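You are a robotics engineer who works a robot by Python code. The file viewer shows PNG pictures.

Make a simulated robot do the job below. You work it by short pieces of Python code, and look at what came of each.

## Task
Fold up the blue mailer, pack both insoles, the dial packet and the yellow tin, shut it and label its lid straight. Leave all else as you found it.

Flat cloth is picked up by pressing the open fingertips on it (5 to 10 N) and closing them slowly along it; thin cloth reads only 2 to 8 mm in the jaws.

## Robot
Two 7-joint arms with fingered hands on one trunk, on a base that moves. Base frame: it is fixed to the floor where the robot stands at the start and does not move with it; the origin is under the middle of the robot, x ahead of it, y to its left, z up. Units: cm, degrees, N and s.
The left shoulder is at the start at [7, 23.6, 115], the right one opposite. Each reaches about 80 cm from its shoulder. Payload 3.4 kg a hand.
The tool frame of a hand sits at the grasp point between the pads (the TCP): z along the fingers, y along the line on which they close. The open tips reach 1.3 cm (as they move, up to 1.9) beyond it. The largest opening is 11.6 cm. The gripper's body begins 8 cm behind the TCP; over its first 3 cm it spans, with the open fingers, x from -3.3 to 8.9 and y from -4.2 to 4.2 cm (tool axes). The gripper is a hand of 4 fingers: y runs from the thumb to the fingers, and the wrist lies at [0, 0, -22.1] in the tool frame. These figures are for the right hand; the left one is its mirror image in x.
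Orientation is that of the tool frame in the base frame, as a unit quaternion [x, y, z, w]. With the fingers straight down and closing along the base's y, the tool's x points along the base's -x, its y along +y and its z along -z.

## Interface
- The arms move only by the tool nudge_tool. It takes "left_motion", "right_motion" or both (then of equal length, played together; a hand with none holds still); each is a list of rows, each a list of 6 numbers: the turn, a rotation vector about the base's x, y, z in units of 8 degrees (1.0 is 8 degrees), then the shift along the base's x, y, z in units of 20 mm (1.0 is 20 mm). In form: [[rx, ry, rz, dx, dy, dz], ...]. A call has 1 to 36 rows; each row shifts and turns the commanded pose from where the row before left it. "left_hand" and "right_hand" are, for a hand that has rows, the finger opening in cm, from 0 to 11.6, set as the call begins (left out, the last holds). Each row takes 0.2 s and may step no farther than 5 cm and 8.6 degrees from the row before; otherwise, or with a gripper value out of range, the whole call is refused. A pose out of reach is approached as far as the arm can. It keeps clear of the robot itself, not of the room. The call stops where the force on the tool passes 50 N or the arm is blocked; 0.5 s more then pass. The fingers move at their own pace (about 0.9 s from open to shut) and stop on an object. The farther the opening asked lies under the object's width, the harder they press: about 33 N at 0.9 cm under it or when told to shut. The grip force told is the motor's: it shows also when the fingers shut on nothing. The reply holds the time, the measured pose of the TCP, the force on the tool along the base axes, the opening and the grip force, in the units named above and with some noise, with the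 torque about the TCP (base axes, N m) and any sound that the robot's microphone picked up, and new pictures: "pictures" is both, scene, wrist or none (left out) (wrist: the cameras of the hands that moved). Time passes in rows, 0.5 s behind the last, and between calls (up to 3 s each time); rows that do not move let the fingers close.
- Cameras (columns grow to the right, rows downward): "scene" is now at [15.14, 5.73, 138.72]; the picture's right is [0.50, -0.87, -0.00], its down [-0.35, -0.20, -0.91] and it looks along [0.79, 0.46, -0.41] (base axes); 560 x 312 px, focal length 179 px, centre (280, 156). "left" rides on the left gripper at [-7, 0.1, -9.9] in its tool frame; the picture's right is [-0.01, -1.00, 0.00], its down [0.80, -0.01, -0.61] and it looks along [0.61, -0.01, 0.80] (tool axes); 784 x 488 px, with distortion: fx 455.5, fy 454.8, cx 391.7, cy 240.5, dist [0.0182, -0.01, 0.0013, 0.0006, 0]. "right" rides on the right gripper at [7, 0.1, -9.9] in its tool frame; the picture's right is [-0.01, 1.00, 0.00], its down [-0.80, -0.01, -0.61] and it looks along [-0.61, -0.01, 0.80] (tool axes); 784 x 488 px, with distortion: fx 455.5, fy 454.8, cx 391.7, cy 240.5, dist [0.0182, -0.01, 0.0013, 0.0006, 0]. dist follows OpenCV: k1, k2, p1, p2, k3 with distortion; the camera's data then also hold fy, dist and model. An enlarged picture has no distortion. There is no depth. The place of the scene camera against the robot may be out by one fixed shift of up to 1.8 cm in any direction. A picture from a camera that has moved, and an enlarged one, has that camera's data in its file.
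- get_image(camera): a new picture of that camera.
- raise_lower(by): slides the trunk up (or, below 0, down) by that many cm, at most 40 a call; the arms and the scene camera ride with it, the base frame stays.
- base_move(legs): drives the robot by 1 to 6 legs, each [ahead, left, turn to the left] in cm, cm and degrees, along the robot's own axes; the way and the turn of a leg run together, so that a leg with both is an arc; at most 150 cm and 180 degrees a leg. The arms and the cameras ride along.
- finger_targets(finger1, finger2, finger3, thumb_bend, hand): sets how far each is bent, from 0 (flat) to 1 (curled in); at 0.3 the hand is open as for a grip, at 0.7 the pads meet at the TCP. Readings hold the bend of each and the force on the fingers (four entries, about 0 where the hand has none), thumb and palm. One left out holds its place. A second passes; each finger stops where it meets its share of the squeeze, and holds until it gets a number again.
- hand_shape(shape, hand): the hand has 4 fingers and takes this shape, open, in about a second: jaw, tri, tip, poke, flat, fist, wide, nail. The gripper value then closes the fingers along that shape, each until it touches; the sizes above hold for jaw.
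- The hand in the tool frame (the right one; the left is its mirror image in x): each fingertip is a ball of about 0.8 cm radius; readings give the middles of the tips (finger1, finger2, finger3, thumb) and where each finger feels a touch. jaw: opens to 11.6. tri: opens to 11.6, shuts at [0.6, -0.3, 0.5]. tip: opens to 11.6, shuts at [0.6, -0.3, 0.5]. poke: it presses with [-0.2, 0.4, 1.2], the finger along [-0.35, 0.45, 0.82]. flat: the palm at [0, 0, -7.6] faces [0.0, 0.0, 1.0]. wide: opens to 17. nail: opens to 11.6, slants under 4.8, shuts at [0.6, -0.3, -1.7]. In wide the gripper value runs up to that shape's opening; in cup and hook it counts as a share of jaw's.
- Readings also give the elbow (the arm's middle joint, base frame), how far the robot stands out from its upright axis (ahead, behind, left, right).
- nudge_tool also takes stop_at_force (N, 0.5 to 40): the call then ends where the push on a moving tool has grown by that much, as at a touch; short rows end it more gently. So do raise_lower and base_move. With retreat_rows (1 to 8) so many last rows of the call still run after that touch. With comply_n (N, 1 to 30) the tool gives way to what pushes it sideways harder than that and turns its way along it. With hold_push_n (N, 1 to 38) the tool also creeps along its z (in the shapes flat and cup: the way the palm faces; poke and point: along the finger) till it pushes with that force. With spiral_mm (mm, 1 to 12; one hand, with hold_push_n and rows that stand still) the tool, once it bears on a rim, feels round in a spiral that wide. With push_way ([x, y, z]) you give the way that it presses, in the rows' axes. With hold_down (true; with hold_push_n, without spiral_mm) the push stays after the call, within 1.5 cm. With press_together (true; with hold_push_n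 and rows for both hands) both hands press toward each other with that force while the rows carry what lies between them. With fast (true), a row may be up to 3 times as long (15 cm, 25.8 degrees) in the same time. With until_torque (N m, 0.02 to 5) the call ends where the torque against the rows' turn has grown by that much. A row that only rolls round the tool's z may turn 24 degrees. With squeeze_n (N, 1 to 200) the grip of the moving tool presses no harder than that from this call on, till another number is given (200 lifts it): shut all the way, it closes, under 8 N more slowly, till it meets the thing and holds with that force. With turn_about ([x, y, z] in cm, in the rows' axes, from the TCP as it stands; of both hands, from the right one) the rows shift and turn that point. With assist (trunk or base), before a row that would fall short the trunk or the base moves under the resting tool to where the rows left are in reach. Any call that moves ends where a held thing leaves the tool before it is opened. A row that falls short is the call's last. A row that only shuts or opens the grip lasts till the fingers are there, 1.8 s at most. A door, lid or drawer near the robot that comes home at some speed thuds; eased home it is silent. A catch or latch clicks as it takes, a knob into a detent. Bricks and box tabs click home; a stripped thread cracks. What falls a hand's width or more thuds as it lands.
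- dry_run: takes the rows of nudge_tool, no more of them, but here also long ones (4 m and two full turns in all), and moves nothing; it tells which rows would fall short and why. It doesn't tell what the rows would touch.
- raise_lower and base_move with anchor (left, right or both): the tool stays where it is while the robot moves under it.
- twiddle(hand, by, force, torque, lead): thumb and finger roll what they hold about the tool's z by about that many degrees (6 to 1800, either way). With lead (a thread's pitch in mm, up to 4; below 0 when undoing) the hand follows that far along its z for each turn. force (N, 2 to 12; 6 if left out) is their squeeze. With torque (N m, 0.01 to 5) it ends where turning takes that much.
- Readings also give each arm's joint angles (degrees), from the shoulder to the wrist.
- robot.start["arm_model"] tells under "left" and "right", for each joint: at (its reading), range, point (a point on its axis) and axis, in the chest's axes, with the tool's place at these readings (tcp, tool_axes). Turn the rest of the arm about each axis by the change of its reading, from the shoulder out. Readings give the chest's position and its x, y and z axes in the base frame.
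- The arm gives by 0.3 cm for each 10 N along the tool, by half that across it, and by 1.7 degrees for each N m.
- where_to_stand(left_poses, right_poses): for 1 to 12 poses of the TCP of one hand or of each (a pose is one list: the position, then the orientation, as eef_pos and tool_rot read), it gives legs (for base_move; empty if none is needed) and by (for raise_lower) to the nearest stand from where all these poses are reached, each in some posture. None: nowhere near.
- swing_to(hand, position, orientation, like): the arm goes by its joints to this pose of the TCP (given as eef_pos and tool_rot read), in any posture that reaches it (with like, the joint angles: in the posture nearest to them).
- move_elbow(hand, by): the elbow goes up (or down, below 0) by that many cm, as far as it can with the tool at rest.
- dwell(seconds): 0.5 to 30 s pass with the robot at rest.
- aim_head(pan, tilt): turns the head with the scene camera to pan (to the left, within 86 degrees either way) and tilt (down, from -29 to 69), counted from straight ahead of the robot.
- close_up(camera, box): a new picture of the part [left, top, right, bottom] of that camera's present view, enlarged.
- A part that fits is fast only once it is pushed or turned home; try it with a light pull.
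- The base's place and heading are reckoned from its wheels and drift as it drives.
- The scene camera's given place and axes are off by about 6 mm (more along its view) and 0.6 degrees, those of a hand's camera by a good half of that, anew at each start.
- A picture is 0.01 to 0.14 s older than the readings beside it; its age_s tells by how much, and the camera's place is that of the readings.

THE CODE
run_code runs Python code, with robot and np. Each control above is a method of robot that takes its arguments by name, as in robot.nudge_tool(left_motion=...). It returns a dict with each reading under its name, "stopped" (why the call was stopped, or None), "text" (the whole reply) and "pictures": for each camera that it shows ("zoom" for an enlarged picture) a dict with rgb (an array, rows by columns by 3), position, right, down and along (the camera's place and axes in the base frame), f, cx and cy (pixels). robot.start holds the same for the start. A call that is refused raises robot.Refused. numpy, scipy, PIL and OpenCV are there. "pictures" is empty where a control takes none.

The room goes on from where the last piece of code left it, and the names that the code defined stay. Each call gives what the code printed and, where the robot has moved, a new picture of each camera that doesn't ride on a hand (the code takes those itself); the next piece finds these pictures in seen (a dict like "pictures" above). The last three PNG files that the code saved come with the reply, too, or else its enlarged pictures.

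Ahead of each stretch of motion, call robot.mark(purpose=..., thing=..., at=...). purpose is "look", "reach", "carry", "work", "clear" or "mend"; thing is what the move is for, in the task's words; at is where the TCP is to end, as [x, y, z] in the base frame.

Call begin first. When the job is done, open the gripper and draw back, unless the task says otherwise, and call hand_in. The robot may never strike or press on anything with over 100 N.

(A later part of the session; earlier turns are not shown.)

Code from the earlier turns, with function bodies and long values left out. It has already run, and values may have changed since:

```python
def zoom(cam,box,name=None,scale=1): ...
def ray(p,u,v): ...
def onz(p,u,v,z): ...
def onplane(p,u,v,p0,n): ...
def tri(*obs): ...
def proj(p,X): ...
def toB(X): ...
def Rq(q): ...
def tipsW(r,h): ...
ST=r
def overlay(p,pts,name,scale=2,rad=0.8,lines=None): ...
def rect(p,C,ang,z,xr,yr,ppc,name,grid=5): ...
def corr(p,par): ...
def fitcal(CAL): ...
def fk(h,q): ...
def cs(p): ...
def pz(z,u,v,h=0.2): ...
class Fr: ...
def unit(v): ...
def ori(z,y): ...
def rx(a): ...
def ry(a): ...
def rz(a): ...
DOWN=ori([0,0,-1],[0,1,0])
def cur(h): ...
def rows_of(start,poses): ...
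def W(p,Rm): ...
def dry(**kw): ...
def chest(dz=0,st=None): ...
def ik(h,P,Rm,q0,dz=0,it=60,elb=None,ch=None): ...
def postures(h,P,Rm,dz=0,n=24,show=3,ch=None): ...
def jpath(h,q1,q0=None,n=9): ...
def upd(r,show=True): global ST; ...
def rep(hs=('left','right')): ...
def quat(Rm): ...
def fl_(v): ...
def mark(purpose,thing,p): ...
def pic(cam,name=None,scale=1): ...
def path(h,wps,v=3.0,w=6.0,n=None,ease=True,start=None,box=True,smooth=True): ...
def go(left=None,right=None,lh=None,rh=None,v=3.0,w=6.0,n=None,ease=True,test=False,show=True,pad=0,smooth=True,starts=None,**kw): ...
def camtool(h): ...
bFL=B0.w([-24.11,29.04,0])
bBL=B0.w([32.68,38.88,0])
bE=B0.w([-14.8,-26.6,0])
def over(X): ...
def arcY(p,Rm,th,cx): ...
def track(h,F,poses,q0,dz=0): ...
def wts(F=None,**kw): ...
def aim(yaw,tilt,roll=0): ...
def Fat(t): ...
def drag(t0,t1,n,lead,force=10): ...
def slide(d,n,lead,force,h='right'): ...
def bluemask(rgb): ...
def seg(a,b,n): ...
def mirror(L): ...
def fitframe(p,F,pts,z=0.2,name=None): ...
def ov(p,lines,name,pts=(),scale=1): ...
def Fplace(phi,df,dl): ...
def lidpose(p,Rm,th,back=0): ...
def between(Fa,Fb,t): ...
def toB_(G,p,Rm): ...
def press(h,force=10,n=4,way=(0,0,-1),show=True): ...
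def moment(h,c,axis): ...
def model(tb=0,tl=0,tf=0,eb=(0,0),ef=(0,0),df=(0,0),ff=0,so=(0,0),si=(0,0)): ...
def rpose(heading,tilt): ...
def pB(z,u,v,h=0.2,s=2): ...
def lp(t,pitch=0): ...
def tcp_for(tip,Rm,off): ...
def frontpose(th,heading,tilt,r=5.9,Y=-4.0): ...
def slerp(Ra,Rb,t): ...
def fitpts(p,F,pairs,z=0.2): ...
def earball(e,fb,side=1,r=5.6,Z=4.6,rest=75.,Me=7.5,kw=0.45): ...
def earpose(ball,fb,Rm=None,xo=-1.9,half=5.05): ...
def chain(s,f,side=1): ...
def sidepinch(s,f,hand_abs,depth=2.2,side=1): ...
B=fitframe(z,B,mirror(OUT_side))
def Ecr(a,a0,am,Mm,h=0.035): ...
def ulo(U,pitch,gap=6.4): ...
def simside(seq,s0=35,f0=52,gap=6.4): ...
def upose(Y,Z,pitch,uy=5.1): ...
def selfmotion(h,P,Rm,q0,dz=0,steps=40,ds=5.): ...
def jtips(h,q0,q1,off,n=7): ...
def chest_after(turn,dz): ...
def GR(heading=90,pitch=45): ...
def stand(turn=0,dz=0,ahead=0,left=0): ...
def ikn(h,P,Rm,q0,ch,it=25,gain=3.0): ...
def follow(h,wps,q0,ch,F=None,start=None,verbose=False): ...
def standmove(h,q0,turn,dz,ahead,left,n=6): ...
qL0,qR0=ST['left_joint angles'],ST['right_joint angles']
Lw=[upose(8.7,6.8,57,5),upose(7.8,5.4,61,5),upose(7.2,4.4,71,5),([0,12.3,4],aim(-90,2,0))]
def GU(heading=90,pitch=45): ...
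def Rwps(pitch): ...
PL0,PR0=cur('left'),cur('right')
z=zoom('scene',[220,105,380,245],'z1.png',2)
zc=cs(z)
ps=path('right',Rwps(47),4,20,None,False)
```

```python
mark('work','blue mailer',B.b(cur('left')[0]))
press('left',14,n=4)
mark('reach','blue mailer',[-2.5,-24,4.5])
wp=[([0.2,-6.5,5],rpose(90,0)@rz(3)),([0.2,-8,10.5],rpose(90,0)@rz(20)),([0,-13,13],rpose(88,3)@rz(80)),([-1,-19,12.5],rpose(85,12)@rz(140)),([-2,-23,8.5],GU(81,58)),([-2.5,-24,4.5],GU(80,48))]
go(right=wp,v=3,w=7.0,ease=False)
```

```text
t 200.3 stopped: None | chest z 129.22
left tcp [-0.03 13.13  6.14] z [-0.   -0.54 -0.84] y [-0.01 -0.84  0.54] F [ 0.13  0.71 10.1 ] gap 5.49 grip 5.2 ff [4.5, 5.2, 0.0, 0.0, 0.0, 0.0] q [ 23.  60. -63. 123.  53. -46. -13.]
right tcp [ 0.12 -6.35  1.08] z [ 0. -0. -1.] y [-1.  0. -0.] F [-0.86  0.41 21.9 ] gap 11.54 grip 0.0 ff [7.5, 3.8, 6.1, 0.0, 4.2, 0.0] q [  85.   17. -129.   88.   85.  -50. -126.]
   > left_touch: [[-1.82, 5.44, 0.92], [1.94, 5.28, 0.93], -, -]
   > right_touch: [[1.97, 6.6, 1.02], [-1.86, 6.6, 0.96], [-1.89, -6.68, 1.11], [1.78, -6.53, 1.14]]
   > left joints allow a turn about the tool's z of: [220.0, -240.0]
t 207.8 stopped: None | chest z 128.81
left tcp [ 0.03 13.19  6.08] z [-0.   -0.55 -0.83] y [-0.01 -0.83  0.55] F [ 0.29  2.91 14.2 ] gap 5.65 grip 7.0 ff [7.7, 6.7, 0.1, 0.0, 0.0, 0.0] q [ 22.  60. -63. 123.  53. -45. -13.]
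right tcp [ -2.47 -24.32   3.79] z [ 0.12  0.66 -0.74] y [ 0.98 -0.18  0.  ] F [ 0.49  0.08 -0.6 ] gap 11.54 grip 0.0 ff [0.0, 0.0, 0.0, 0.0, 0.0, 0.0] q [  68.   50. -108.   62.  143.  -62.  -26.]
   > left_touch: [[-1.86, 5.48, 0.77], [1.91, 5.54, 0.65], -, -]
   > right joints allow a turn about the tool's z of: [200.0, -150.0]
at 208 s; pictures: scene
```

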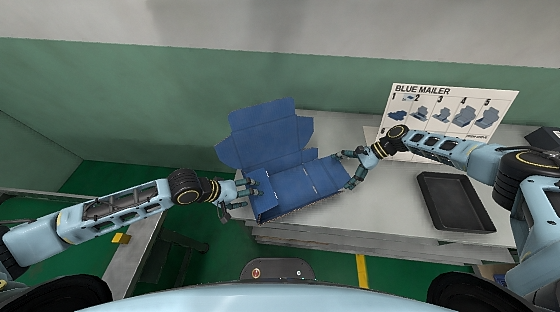

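```python
upd(robot.hand_shape(shape='wide',hand='right'))
print(ST['right_fingertips'],ST['right_bend']);print(B.b(tipsW(ST,'right')))
r_=pic('right');ov(r_,model(tb=69,tf=68,eb=(118,0),ef=(118,0),so=(97,0),si=(70,0)),'r.png',pts=list(tipsW(ST,'right')))
z=zoom('scene',[240,115,400,245]);ov(cs(z),model(tb=69,tf=68,eb=(118,0),ef=(118,0),so=(97,0),si=(70,0)),'o.png',pts=list(tipsW(ST,'left'))+list(tipsW(ST,'right')),scale=2)
```

```text
t 208.7 stopped: None | chest z 128.81
left tcp [ 0.03 13.19  6.08] z [-0.   -0.55 -0.83] y [-0.01 -0.83  0.55] F [-0.15  3.6  12.3 ] gap 5.65 grip 7.1 ff [7.6, 6.6, 0.0, 0.0, 0.1, 0.0] q [ 22.  60. -63. 123.  53. -46. -13.]
right tcp [ -2.46 -24.34   3.79] z [ 0.12  0.66 -0.74] y [ 0.98 -0.18  0.  ] F [0. 0. 0.] gap 16.99 grip 0.2 ff [0.1, 0.0, 0.0, 0.0, 0.1, 0.0] q [  68.   50. -108.   62.  143.  -62.  -26.]
   > left_touch: [[-1.96, 5.52, 0.83], [1.95, 5.45, 0.69], -, -]
[[1.88, 9.41, -1.28], [-1.92, 9.31, -1.31], [-1.84, -9.3, -1.2], [1.74, -9.37, -1.32]] [0.0, 0.0, 0.0, 0.0]
[[  6.89 -25.47   6.02]
 [  6.29 -28.25   3.51]
 [-12.   -24.83   3.43]
 [-11.62 -22.27   5.91]]
at 209 s; pictures: scene, r.png, o.png
```

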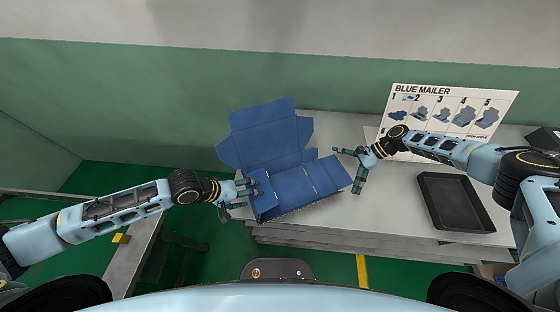

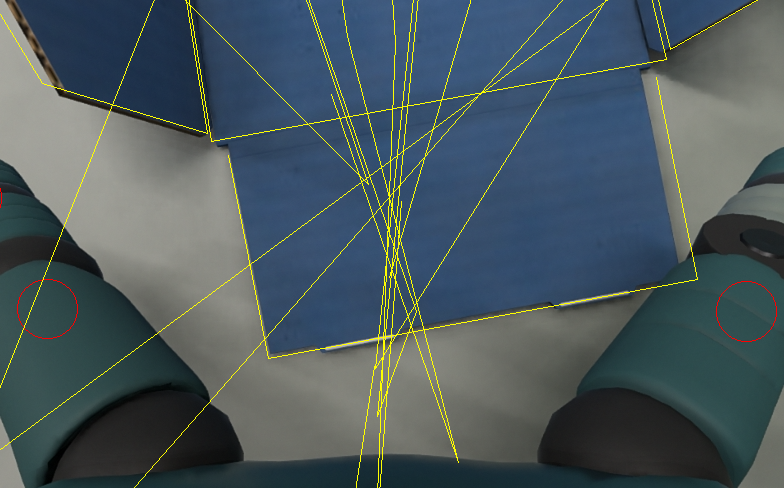

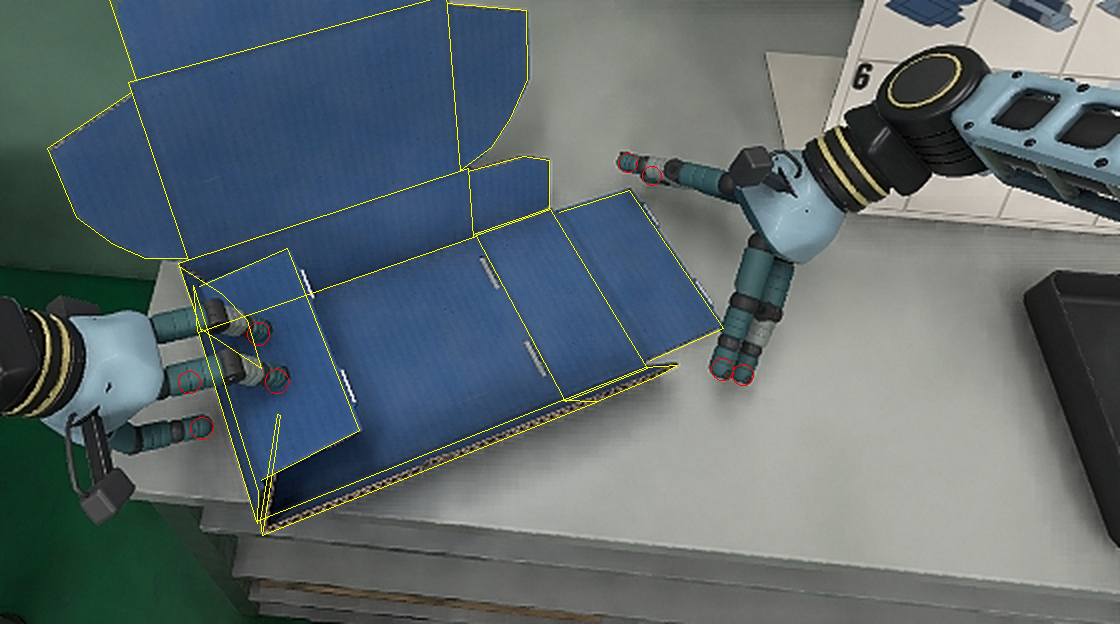

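```python
def FU(p,hd,pt): 
    Rm=GU(hd,pt);return tcp_for(p,Rm,[1.82,-9.35,-1.3]),Rm
wp=[FU([-12.0,-19.3,4.6],77,45),FU([-10.6,-17.5,4.4],76,43),FU([-7.2,-17.3,4.4],76,43),FU([-7.2,-17.3,4.4],85,43),FU([-8.6,-17.2,4.4],89,43),FU([-9.35,-16.3,4.4],90,43)]
for p,Rm in wp: print(p.round(1),(p+Rm@[1.85,9.35,-1.3]).round(1),(p+Rm@[-1.85,9.35,-1.3]).round(1))
print(dry(right=path('right',wp,1.0,2.5))['text'])
mark('work','blue mailer',wp[-1][0])
go(right=wp,v=0.9,w=2.5,stop_at_force=8,pad=2)
z=zoom('scene',[240,135,380,235],'z1.png',2);r_=pic('right','r.png')
```

```text
[ -3.  -21.8   2.4] [  6.2 -23.5   4.6] [  5.6 -26.    2. ]
[ -1.6 -20.    2.2] [  7.5 -22.    4.4] [  6.9 -24.5   1.7]
[  1.8 -19.8   2.2] [ 10.9 -21.8   4.4] [ 10.3 -24.3   1.7]
[  2.1 -18.4   2.2] [ 11.4 -18.9   4.4] [ 11.2 -21.4   1.7]
[  0.7 -17.7   2.2] [ 10.1 -17.5   4.4] [ 10.1 -20.    1.7]
[  0.  -16.6   2.2] [  9.4 -16.3   4.4] [  9.4 -18.8   1.7]
every row is in reach
right fingertips at the last pose, as now bent (base frame): [[54.8, 87.2, 86.6], [56.5, 85.3, 83.8], [43.1, 72.4, 83.8], [41.3, 74.1, 86.5]]
t 214.2 stopped: stopped in row 18 (right hand): the force on the tool changed by as much as was asked; the commanded pose now lies on the row's line, as far along as the tool got | chest z 129.15
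left tcp [ 0.04 13.21  6.05] z [-0.   -0.55 -0.83] y [-0.01 -0.83  0.55] F [-0.86  3.73 13.6 ] gap 5.7 grip 7.1 ff [7.3, 6.3, 0.0, 0.0, 0.0, 0.1] q [ 22.  60. -63. 123.  53. -45. -13.]
right tcp [  1.73 -18.33   2.2 ] z [ 0.04  0.73 -0.68] y [ 1.   -0.05  0.  ] F [ 0.07 -0.07 -0.4 ] gap 16.78 grip 0.1 ff [0.4, 0.1, 0.0, 0.0, 0.5, 0.1] q [ 60.  33. -97.  44. 139. -71. -30.]
   > left_touch: [[-1.98, 5.55, 0.77], [1.91, 5.56, 0.72], -, -]
   > right_touch: [[1.92, 6.43, -3.2], -, -, [2.42, -7.32, -3.01]]
   > right joints allow a turn about the tool's z of: [210.0, -140.0]
   > stopped in row 18 (right hand): the force on the tool changed by as much as was asked; the commanded pose now lies on the row's line, as far along as the tool got
at 215 s; pictures: scene, z1.png, r.png
```

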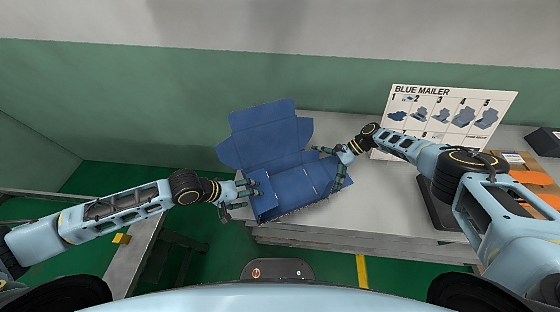

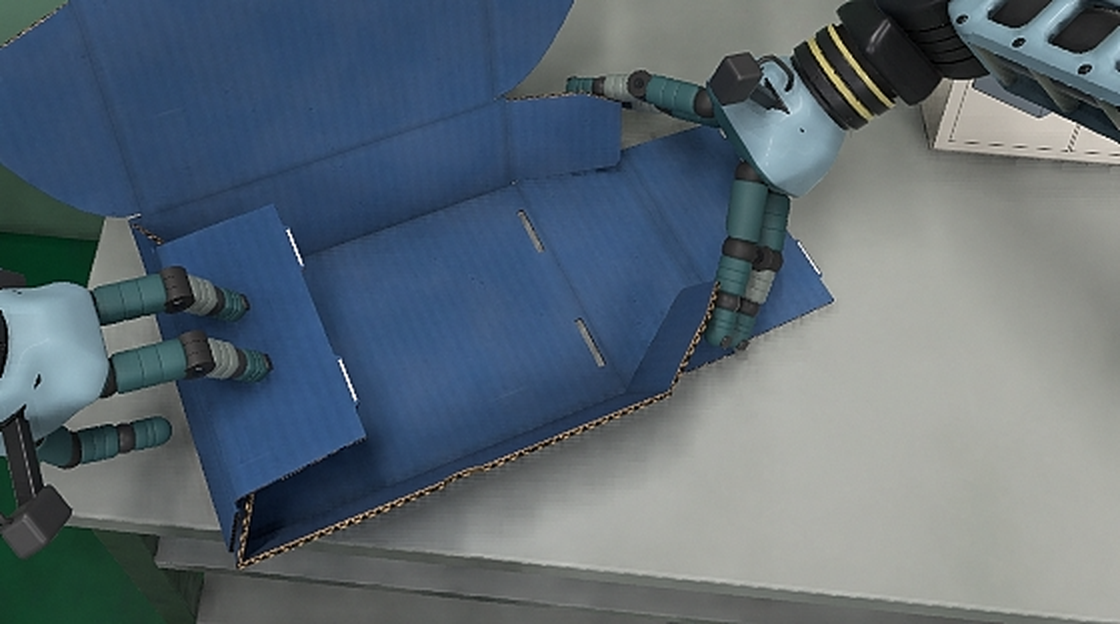

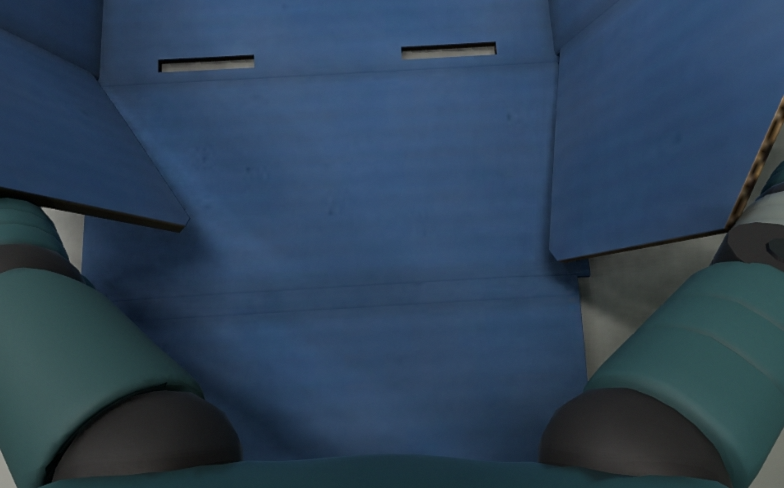

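```python
Rm=GU(90,45)
def UT(Y,Z,pt=45,tz=-0.35,X=0):
    Rm=GU(90,pt);return tcp_for([X,Y,Z],Rm,[1.87,0,tz]),Rm
wp=[UT(-16.9,4.4,43,X=0.3),UT(-15.8,4.8,44),UT(-13.9,5.3,45)]
print([p.round(1) for p,_ in wp])
mark('work','blue mailer',wp[-1][0])
go(right=wp,rh=14.4,v=0.5,w=2.5,stop_at_force=8,pad=2)
print(ST['right_fingertips'],ST['right_bend']);print(B.b(tipsW(ST,'right')))
z=zoom('scene',[240,135,380,235],'z1.png',2);r_=pic('right','r.png')
```

```text
[array([  0.3, -17.9,   2.8]), array([ -0. , -16.8,   3.2]), array([ -0. , -15. ,   3.7])]
t 218.6 stopped: None | chest z 129.11
left tcp [ 0.04 13.17  6.05] z [-0.   -0.55 -0.83] y [-0.01 -0.83  0.55] F [-0.64  3.24 15.1 ] gap 5.69 grip 6.7 ff [7.4, 6.5, 0.0, 0.0, 0.1, 0.0] q [ 22.  60. -63. 123.  53. -45. -13.]
right tcp [ -0.05 -15.09   3.53] z [-0.01  0.71 -0.71] y [ 1.    0.01 -0.  ] F [-0.53 -5.03 -1.8 ] gap 14.31 grip 1.0 ff [1.9, 0.0, 0.1, 0.0, 1.8, 0.1] q [ 63.  40. -99.  62. 134. -65. -22.]
   > left_touch: [[-1.91, 5.64, 0.78], [1.86, 5.51, 0.68], -, -]
   > right_touch: [[2.39, 7.69, 0.03], -, -, [2.32, -7.63, -0.01]]
   > right joints allow a turn about the tool's z of: [200.0, -150.0]
[[1.99, 7.9, -0.52], [-1.82, 7.9, -0.44], [-1.88, -7.83, -0.32], [1.75, -7.98, -0.36]] [0.16, 0.17, 0.17, 0.31]
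[[  7.85 -13.97   5.27]
 [  7.87 -16.61   2.52]
 [ -7.86 -16.73   2.46]
 [ -8.03 -14.19   5.06]]
at 219 s; pictures: scene, z1.png, r.png
```

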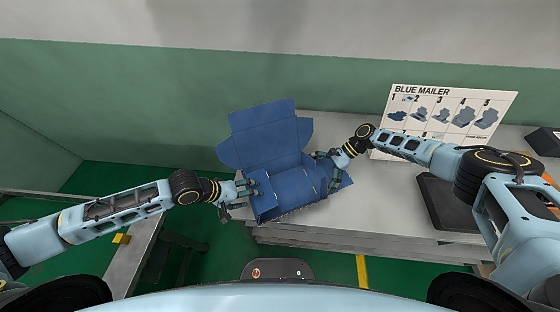

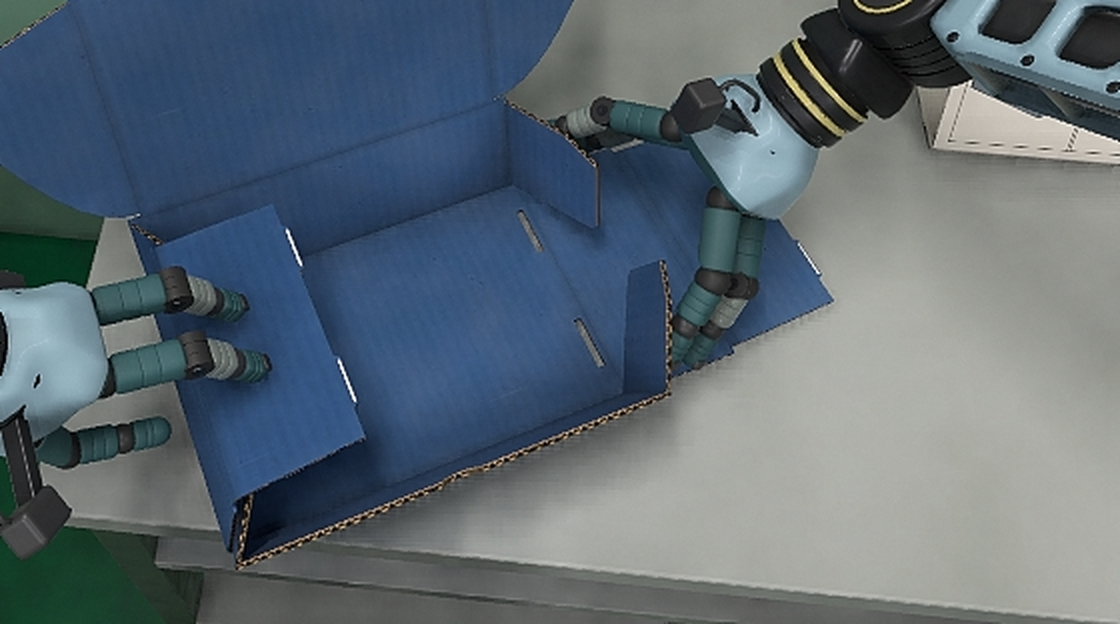

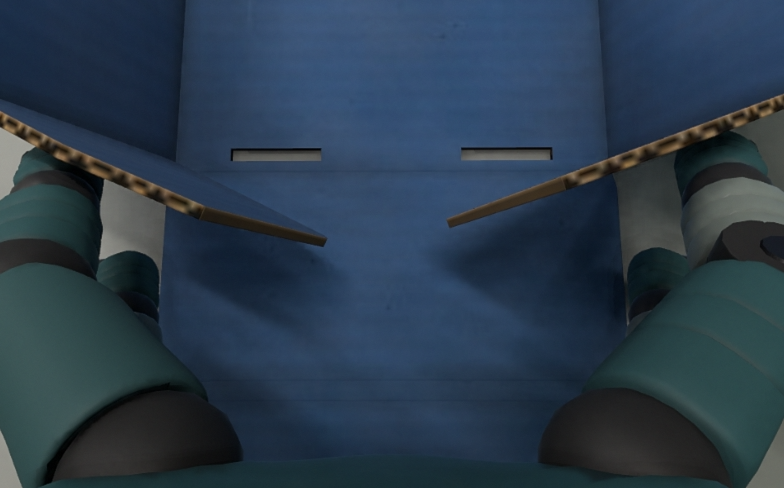

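```python
mark('work','blue mailer',B.b(cur('left')[0])+[0,0,0.5])
upd(robot.nudge_tool(left_motion=[[0,0,0,0,0,0.16]]*2))
upd(robot.nudge_tool(right_motion=[[0.]*6]*3,right_hand=12.2))
print(B.b(tipsW(ST,'right')))
z=zoom('scene',[240,135,380,235],'z1.png',2);r_=pic('right','r.png');l=pic('left','l.png')
```

```text
t 219.8 stopped: None | chest z 129.14
left tcp [-0.   13.13  6.24] z [-0.   -0.54 -0.84] y [-0.01 -0.84  0.54] F [0.19 0.92 8.4 ] gap 5.43 grip 3.9 ff [4.1, 3.3, 0.1, 0.0, 0.0, 0.1] q [ 23.  60. -63. 124.  52. -47. -12.]
right tcp [ -0.03 -15.07   3.55] z [-0.01  0.71 -0.71] y [ 1.    0.01 -0.  ] F [-0.29 -3.05 -0.6 ] gap 14.41 grip 1.8 ff [1.9, 0.0, 0.1, 0.0, 2.0, 0.1] q [ 63.  40. -99.  62. 134. -64. -22.]
   > left_touch: [[-1.93, 5.32, 0.86], [1.89, 5.2, 0.81], -, -]
   > right_touch: [[2.29, 7.55, 0.14], -, -, [2.33, -7.52, -0.01]]
   > left joints allow a turn about the tool's z of: [220.0, -240.0]
t 221.3 stopped: None | chest z 129.14
left tcp [-0.   13.13  6.25] z [-0.   -0.54 -0.84] y [-0.01 -0.84  0.54] F [1.03 1.22 7.8 ] gap 5.43 grip 4.0 ff [4.1, 3.5, 0.0, 0.0, 0.0, 0.0] q [ 23.  60. -63. 124.  52. -47. -12.]
right tcp [ -0.01 -15.06   3.61] z [-0.01  0.71 -0.71] y [ 1.    0.01 -0.  ] F [-0.21 -3.54  0.2 ] gap 11.34 grip 1.5 ff [1.3, 0.0, 0.1, 0.0, 1.2, 0.0] q [ 63.  40. -99.  62. 134. -65. -22.]
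   > left_touch: [[-1.86, 5.31, 0.94], [1.96, 5.23, 0.77], -, -]
   > right_touch: [[2.28, 6.9, 1.21], -, -, [2.25, -7.09, 1.0]]
   > right joints allow a turn about the tool's z of: [200.0, -150.0]
[[  6.2  -13.2    4.49]
 [  6.29 -15.92   1.8 ]
 [ -6.35 -16.1    1.96]
 [ -6.57 -13.58   4.53]]
at 222 s; pictures: scene, z1.png, r.png, l.png
```

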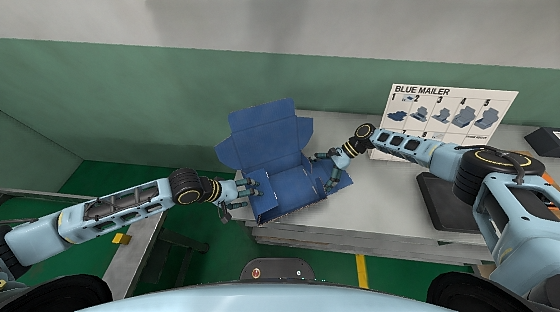

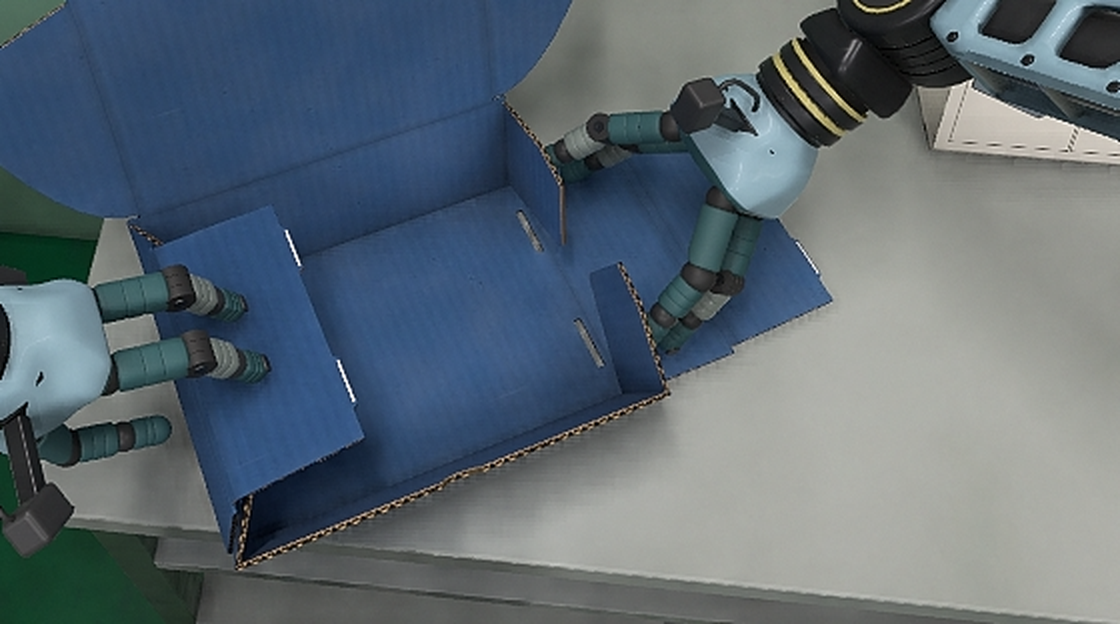

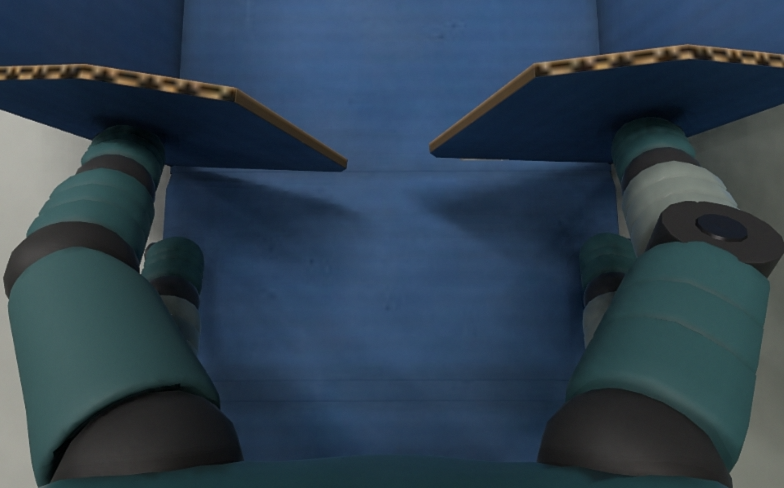

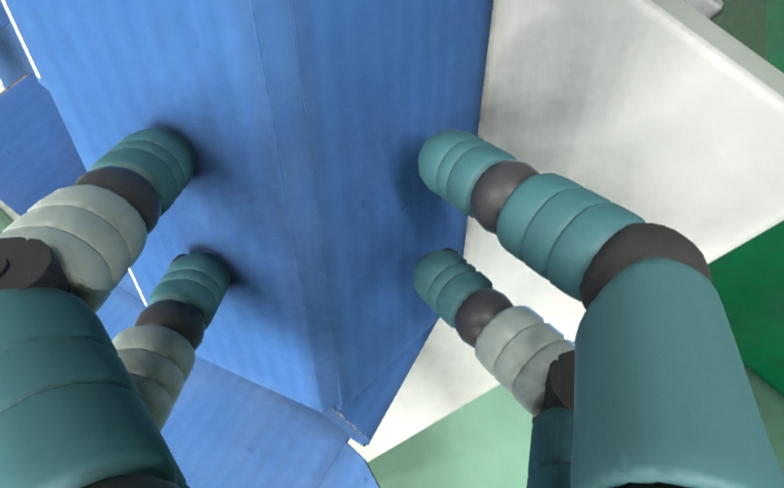

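```python
P,Rm=cur('right');p0=B.b(P)
tg=np.array([0.1,p0[1]+6.8,p0[2]+0.15])
mark('work','blue mailer',tg)
rr=rows_of(cur('right'),path('right',[(tg,GU(90,45))],n=10))
ll=[[0,0,0,0,0,-0.15]]*2+[[0.]*6]*8
upd(robot.nudge_tool(right_motion=rr,left_motion=ll))
print(B.b(tipsW(ST,'right')))
z=zoom('scene',[240,135,380,235],'z1.png',2);r_=pic('right','r.png')
```

```text
t 224.6 stopped: stopped in row 10 (right hand): the held thing left the tool; the commanded pose is now the measured one | chest z 129.08
left tcp [ 0.12 13.    6.09] z [ 0.   -0.56 -0.83] y [-0.02 -0.83  0.56] F [-1.    0.26  4.7 ] gap 5.47 grip 2.8 ff [2.8, 2.7, 0.1, 0.1, 0.0, 0.0] q [ 22.  60. -63. 123.  53. -44. -14.]
right tcp [ 0.02 -8.14  3.71] z [-0.    0.71 -0.71] y [ 1. -0. -0.] F [-1.16  1.25  0.7 ] gap 12.41 grip 0.0 ff [0.0, 1.2, 1.0, 0.0, 0.0, 0.1] q [ 62.  39. -99.  73. 129. -56. -12.]
   > left_touch: [[-1.92, 5.27, 0.84], [1.91, 5.21, 0.85], -, -]
   > right_touch: [-, [-2.26, 7.5, 0.91], [-2.35, -7.62, 0.83], -]
   > left joints allow a turn about the tool's z of: [220.0, -240.0]
   > right joints allow a turn about the tool's z of: [200.0, -160.0]
   > stopped in row 10 (right hand): the held thing left the tool; the commanded pose is now the measured one
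[[ 6.96 -6.63  4.87]
 [ 6.88 -9.23  2.13]
 [-6.8  -9.27  2.2 ]
 [-6.87 -6.63  4.85]]
at 225 s; pictures: scene, z1.png, r.png
```

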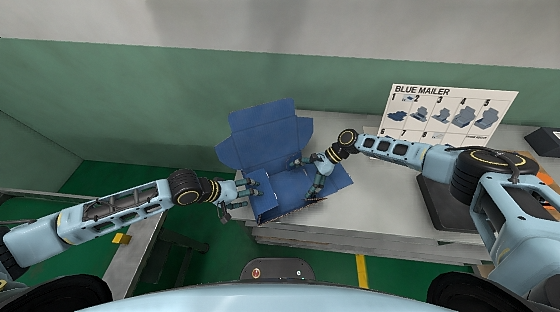

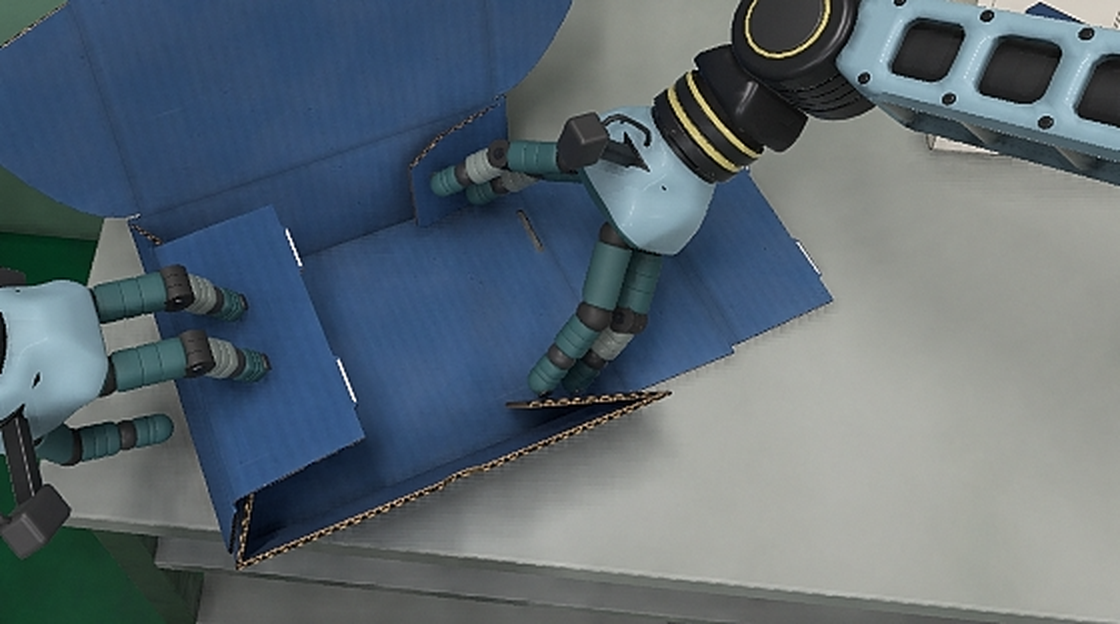

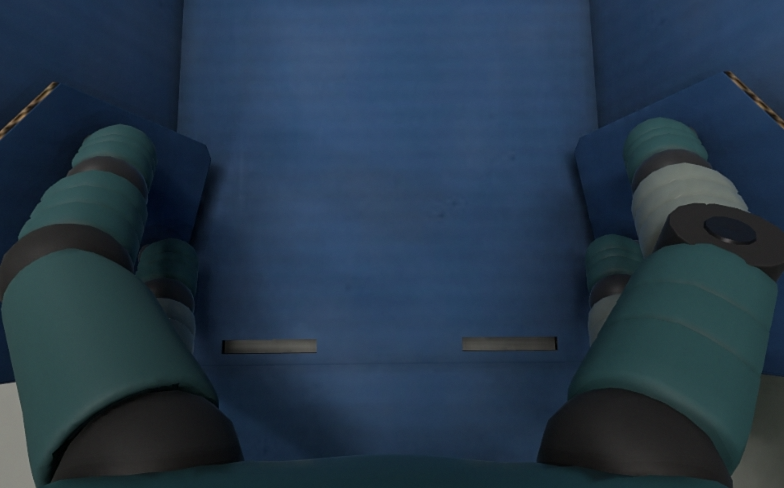

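```python
mark('work','blue mailer',B.b(cur('right')[0]))
upd(robot.nudge_tool(right_motion=[[0.]*6]*2,right_hand=14.0,left_motion=[[0,0,0,0,0,-0.15]]*2))
print(B.b(tipsW(ST,'right')));r0=pic('right','r0.png')
V=DOWN
mark('reach','blue mailer',[0,-12.6,10.5])
wp=[([0,-10.2,6.7],GU(90,46)),([0,-12.6,10.0],GU(90,52)),([0,-13.5,12],GU(100,62))]
go(right=wp,v=2.0,w=7,ease=False)
wp=[([0,-13.2,12.5],GU(135,78)),([0,-12.6,10.5],V)]
go(right=wp,v=2.0,w=7.5,rh=5.0,ease=False)
print(B.b(tipsW(ST,'right')))
z=zoom('scene',[240,135,380,235],'z1.png',2);r_=pic('right','r.png')
```

```text
t 225.8 stopped: None | chest z 129.18
left tcp [ 0.03 13.09  5.99] z [-0.   -0.57 -0.82] y [-0.02 -0.82  0.57] F [ 0.01  2.62 12.3 ] gap 5.57 grip 6.6 ff [6.5, 5.9, 0.1, 0.0, 0.1, 0.0] q [ 22.  60. -63. 122.  53. -43. -14.]
right tcp [ 0.01 -8.15  3.72] z [ 0.    0.71 -0.71] y [ 1. -0. -0.] F [-0.49 -0.36  0.7 ] gap 13.91 grip 0.1 ff [0.1, 9.1, 9.0, 0.0, 0.0, 0.1] q [ 62.  39. -99.  73. 129. -56. -12.]
   > left_touch: [[-1.87, 5.39, 0.84], [1.91, 5.38, 0.84], -, -]
   > right_touch: [-, [-2.3, 7.88, 0.5], [-2.33, -8.04, 0.42], -]
   > left joints allow a turn about the tool's z of: [220.0, -240.0]
   > right joints allow a turn about the tool's z of: [200.0, -160.0]
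[[ 7.84 -7.1   5.24]
 [ 7.3  -9.45  2.37]
 [-7.36 -9.54  2.52]
 [-7.81 -6.99  5.13]]
t 228.4 stopped: None | chest z 129.4
left tcp [ 0.03 13.08  5.96] z [-0.   -0.57 -0.82] y [-0.02 -0.82  0.57] F [-1.4   2.73 11.2 ] gap 5.59 grip 5.5 ff [6.1, 5.5, 0.0, 0.1, 0.0, 0.0] q [ 22.  60. -63. 122.  53. -43. -14.]
right tcp [ -0.09 -13.72  12.14] z [-0.08  0.46 -0.88] y [ 0.99  0.17 -0.  ] F [ 0.22 -0.49  0.3 ] gap 13.9 grip 0.1 ff [0.0, 0.0, 0.0, 0.1, 0.0, 0.0] q [  81.   45. -104.   87.  114.  -66.    1.]
   > left_touch: [[-1.85, 5.39, 0.83], [1.87, 5.3, 0.63], -, -]
   > right joints allow a turn about the tool's z of: [190.0, -170.0]
t 231.3 stopped: None | chest z 129.44
left tcp [ 0.03 13.08  5.95] z [-0.   -0.57 -0.82] y [-0.02 -0.82  0.57] F [-0.1   1.48 11.5 ] gap 5.59 grip 5.7 ff [6.1, 5.5, 0.0, 0.0, 0.0, 0.0] q [ 22.  60. -63. 122.  53. -43. -14.]
right tcp [ -0.06 -12.46  10.37] z [ 0. -0. -1.] y [-0.  1. -0.] F [1.06 0.09 1.  ] gap 5.04 grip 0.1 ff [0.0, 0.0, 0.0, 0.0, 0.0, 0.0] q [  87.   36. -112.  101.   83.  -67.  -45.]
   > left_touch: [[-1.93, 5.39, 0.78], [1.93, 5.23, 0.7], -, -]
   > right joints allow a turn about the tool's z of: [220.0, -120.0]
[[ -2.02  -9.14   9.82]
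 [  1.85  -9.22   9.89]
 [  1.93 -15.82  10.01]
 [ -1.8  -15.76   9.93]]
at 231 s; pictures: scene, r0.png, z1.png, r.png
```

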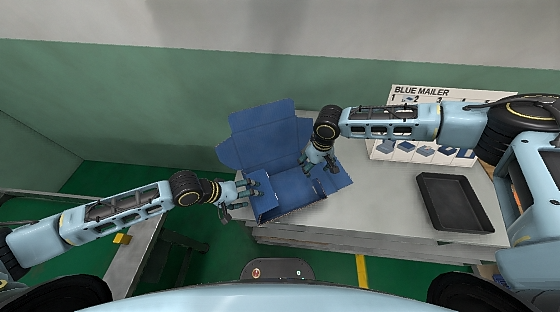

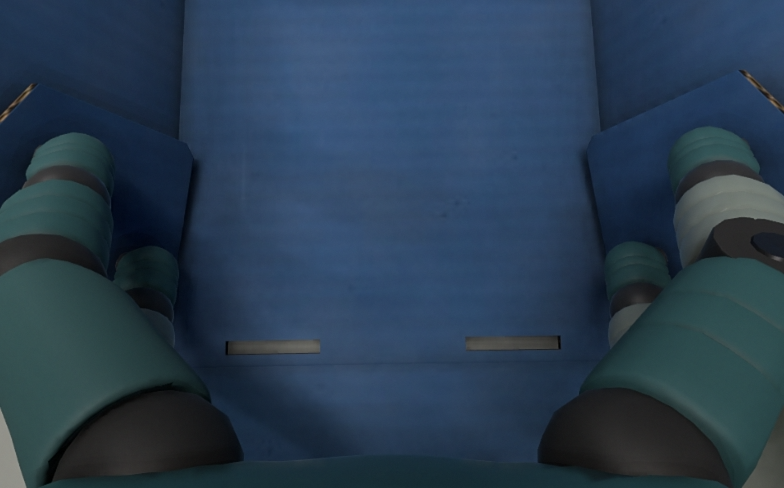

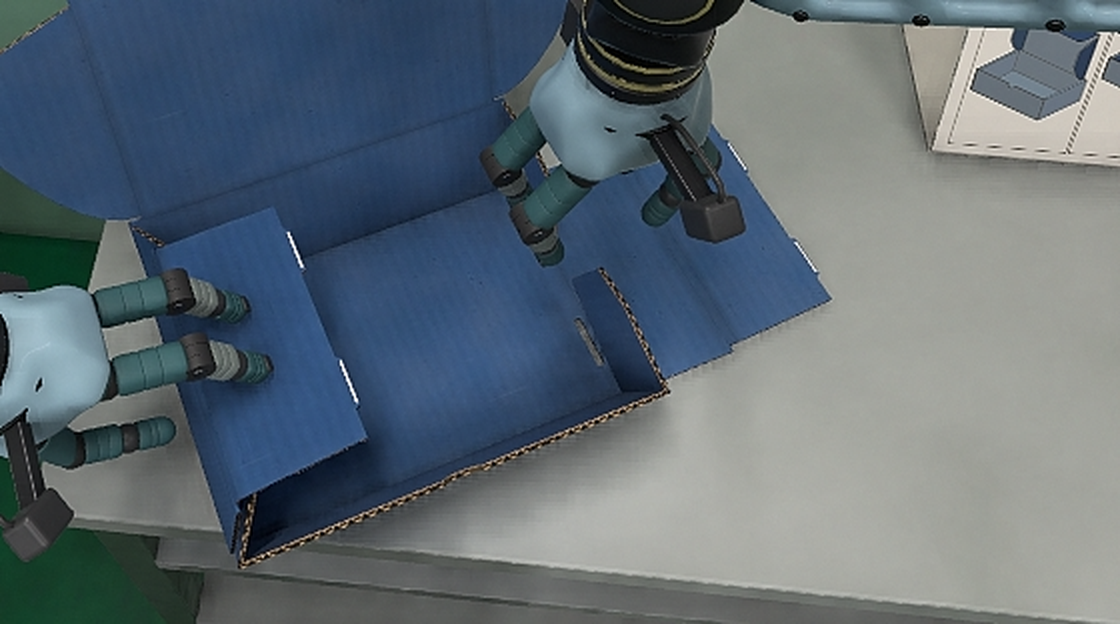

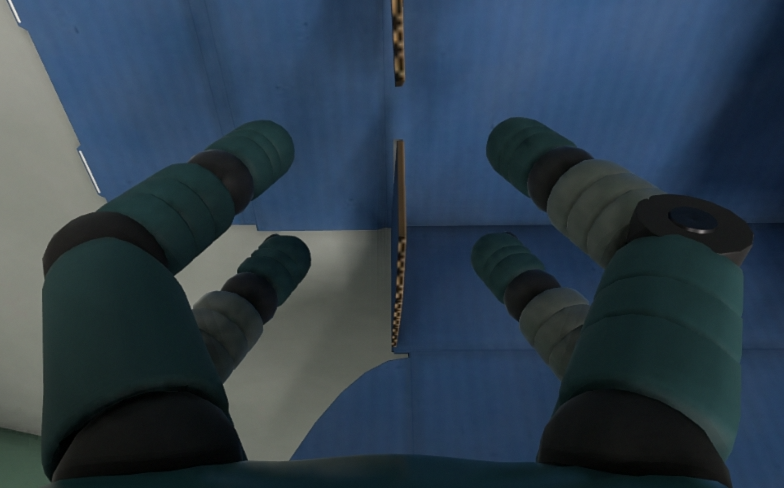

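```python
zr=zoom('right',[330,40,470,380],'zr.png')
def earpt(r,h,lam,fb,Y=-12.25):
    l=np.radians(lam);return np.array([fb*(7.95+h*np.sin(l)-r*np.cos(l)),Y,0.15+h*np.cos(l)+r*np.sin(l)])
for lam in (19,21,23):
    print(lam,'back tip bottom',proj(r_,B.w(earpt(7.45,0.6,lam,1))).round(0),'top',proj(r_,B.w(earpt(7.45,5.55,lam,1))).round(0),'root top',proj(r_,B.w(earpt(0,7.1,lam,1))).round(0),'front tip top',proj(r_,B.w(earpt(7.45,5.55,lam,-1))).round(0),'bottom',proj(r_,B.w(earpt(7.45,.6,lam,-1))).round(0))
print(proj(r_,B.w(np.array([[7.95,-10,.3],[8.1,-16,.3],[7.6,-21,.3]]))).round(0))
print(earpt(7.45,0.6,21,1),earpt(7.45,5.55,21,1))
```

```text
19 back tip bottom [[399. 139.]] top [[400. 240.]] root top [[399. 356.]] front tip top [[401.  84.]] bottom [[399.  85.]]
21 back tip bottom [[399. 144.]] top [[400. 249.]] root top [[399. 358.]] front tip top [[401.  76.]] bottom [[399.  84.]]
23 back tip bottom [[399. 149.]] top [[400. 258.]] root top [[399. 360.]] front tip top [[401.  67.]] bottom [[399.  83.]]
[[439. 233.]
 [330. 235.]
 [237. 228.]]
[  1.21 -12.25   3.38] [  2.98 -12.25   8.  ]
at 231 s; pictures: zr.png
```

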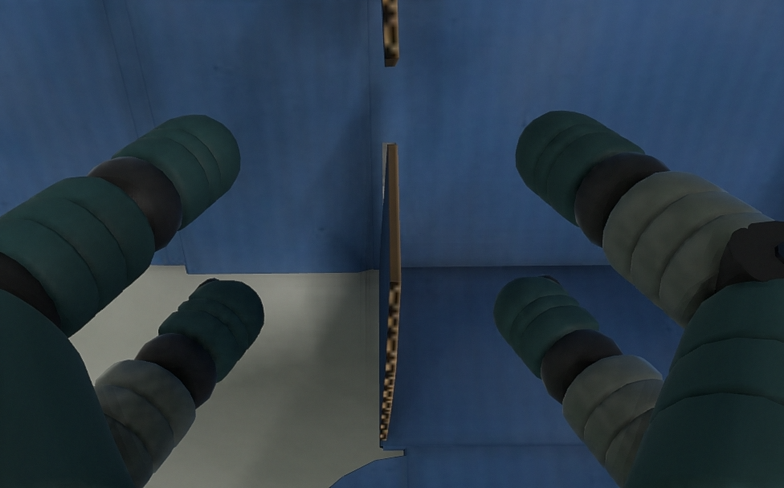

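```python
mark('reach','blue mailer',[0,-12.25,4.05])
go(right=[([0.0,-12.25,7.5],V),([0.0,-12.25,4.1],V)],rh=2.2,v=1.6,show=False)
rep(('right',))
mark('work','blue mailer',[0,-12.25,2.0])
upd(robot.nudge_tool(right_motion=[[0.]*6]*5,right_hand=0,squeeze_n=22),show=False);rep(('right',))
print(B.b(tipsW(ST,'right')))
r_=pic('right','r0.png')
```

```text
t 232.9 stopped: None | chest z 128.99
right tcp [  0.11 -12.05   4.15] z [-0.  0. -1.] y [-0.  1.  0.] F [-0.    0.14  0.1 ] gap 2.13 grip 0.1 ff [0.0, 0.0, 0.0, 0.0, 0.0, 0.1] q [  81.   32. -116.   93.   80.  -60.  -46.]
   > left_touch: [[-1.87, 5.41, 0.83], [1.88, 5.22, 0.81], -, -]
   > right joints allow a turn about the tool's z of: [220.0, -120.0]
t 235.4 stopped: None | chest z 128.98
right tcp [ -0.01 -12.16   4.13] z [-0.  0. -1.] y [-0.  1.  0.] F [ 0.15 -0.56  0.  ] gap 0.01 grip 22.4 ff [20.9, 19.8, 19.7, 0.1, 21.0, 0.0] q [  81.   32. -116.   93.   80.  -60.  -46.]
   > left_touch: [[-1.86, 5.36, 0.81], [1.92, 5.35, 0.68], -, -]
   > right_touch: [[1.77, 0.25, 0.44], [-1.87, 0.09, 0.46], [-1.88, -0.18, 0.41], [1.85, -0.08, 0.46]]
   > right joints allow a turn about the tool's z of: [220.0, -120.0]
[[ -1.91 -11.54   3.73]
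 [  1.84 -11.69   3.75]
 [  1.89 -12.86   3.63]
 [ -1.77 -12.62   3.73]]
at 235 s; pictures: scene, r0.png
```

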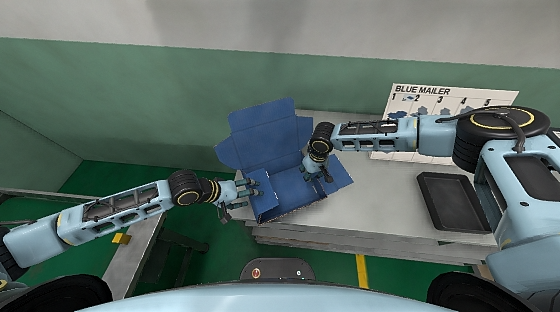

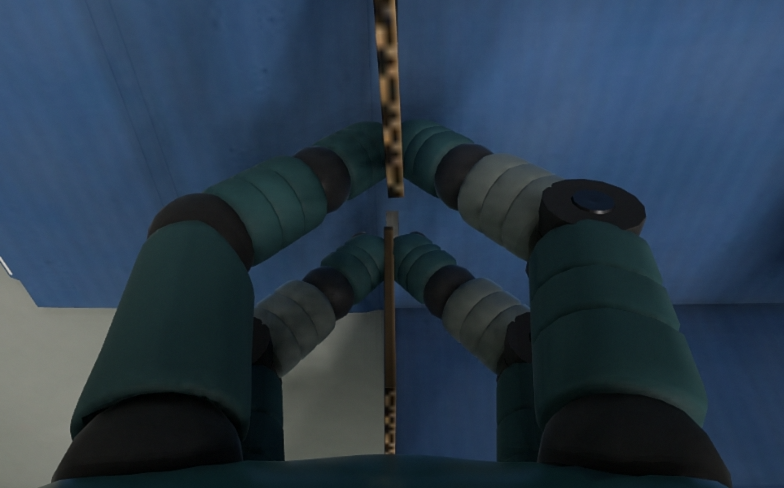

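```python
upd(robot.nudge_tool(right_motion=[[0,0,0,0,0,-0.18]]*6+[[0.]*6]*2,squeeze_n=14,stop_at_force=20))
print(B.b(tipsW(ST,'right')));print(B.b(tipsW(ST,'left')))
z=zoom('scene',[240,135,380,235],'z1.png',2);r_=pic('right','r.png');l=pic('left','l.png')
```

```text
t 237.1 stopped: stopped in row 6 (right hand): the force on the tool changed by as much as was asked; the commanded pose now lies on the row's line, as far along as the tool got | chest z 128.95
left tcp [ 0.17 12.92  5.97] z [ 0.   -0.57 -0.82] y [-0.02 -0.82  0.57] F [-0.16  0.7   4.9 ] gap 5.3 grip 2.2 ff [2.7, 2.6, 0.1, 0.0, 0.1, 0.1] q [ 22.  60. -63. 123.  53. -43. -14.]
right tcp [  0.27 -12.16   3.87] z [-0.  0. -1.] y [-0.  1.  0.] F [-0.71  0.27  3.  ] gap 0.12 grip 14.0 ff [14.6, 14.8, 14.8, 0.0, 14.9, 0.0] q [  81.   32. -115.   92.   80.  -60.  -46.]
   > left_touch: [[-1.85, 5.15, 0.9], [1.92, 5.06, 0.77], -, -]
   > right_touch: [[1.78, 0.24, 0.43], [-1.88, 0.05, 0.43], [-1.95, -0.24, 0.38], [1.84, -0.18, 0.35]]
   > right joints allow a turn about the tool's z of: [220.0, -120.0]
   > stopped in row 6 (right hand): the force on the tool changed by as much as was asked; the commanded pose now lies on the row's line, as far along as the tool got
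[[ -1.63 -11.53   3.46]
 [  2.19 -11.49   3.5 ]
 [  2.17 -12.85   3.38]
 [ -1.51 -12.73   3.59]]
[[-1.75  8.35  8.84]
 [ 1.89  8.32  8.78]
 [ 2.08 13.79  4.79]
 [-1.57 13.85  4.81]]
at 237 s; pictures: scene, z1.png, r.png, l.png
```

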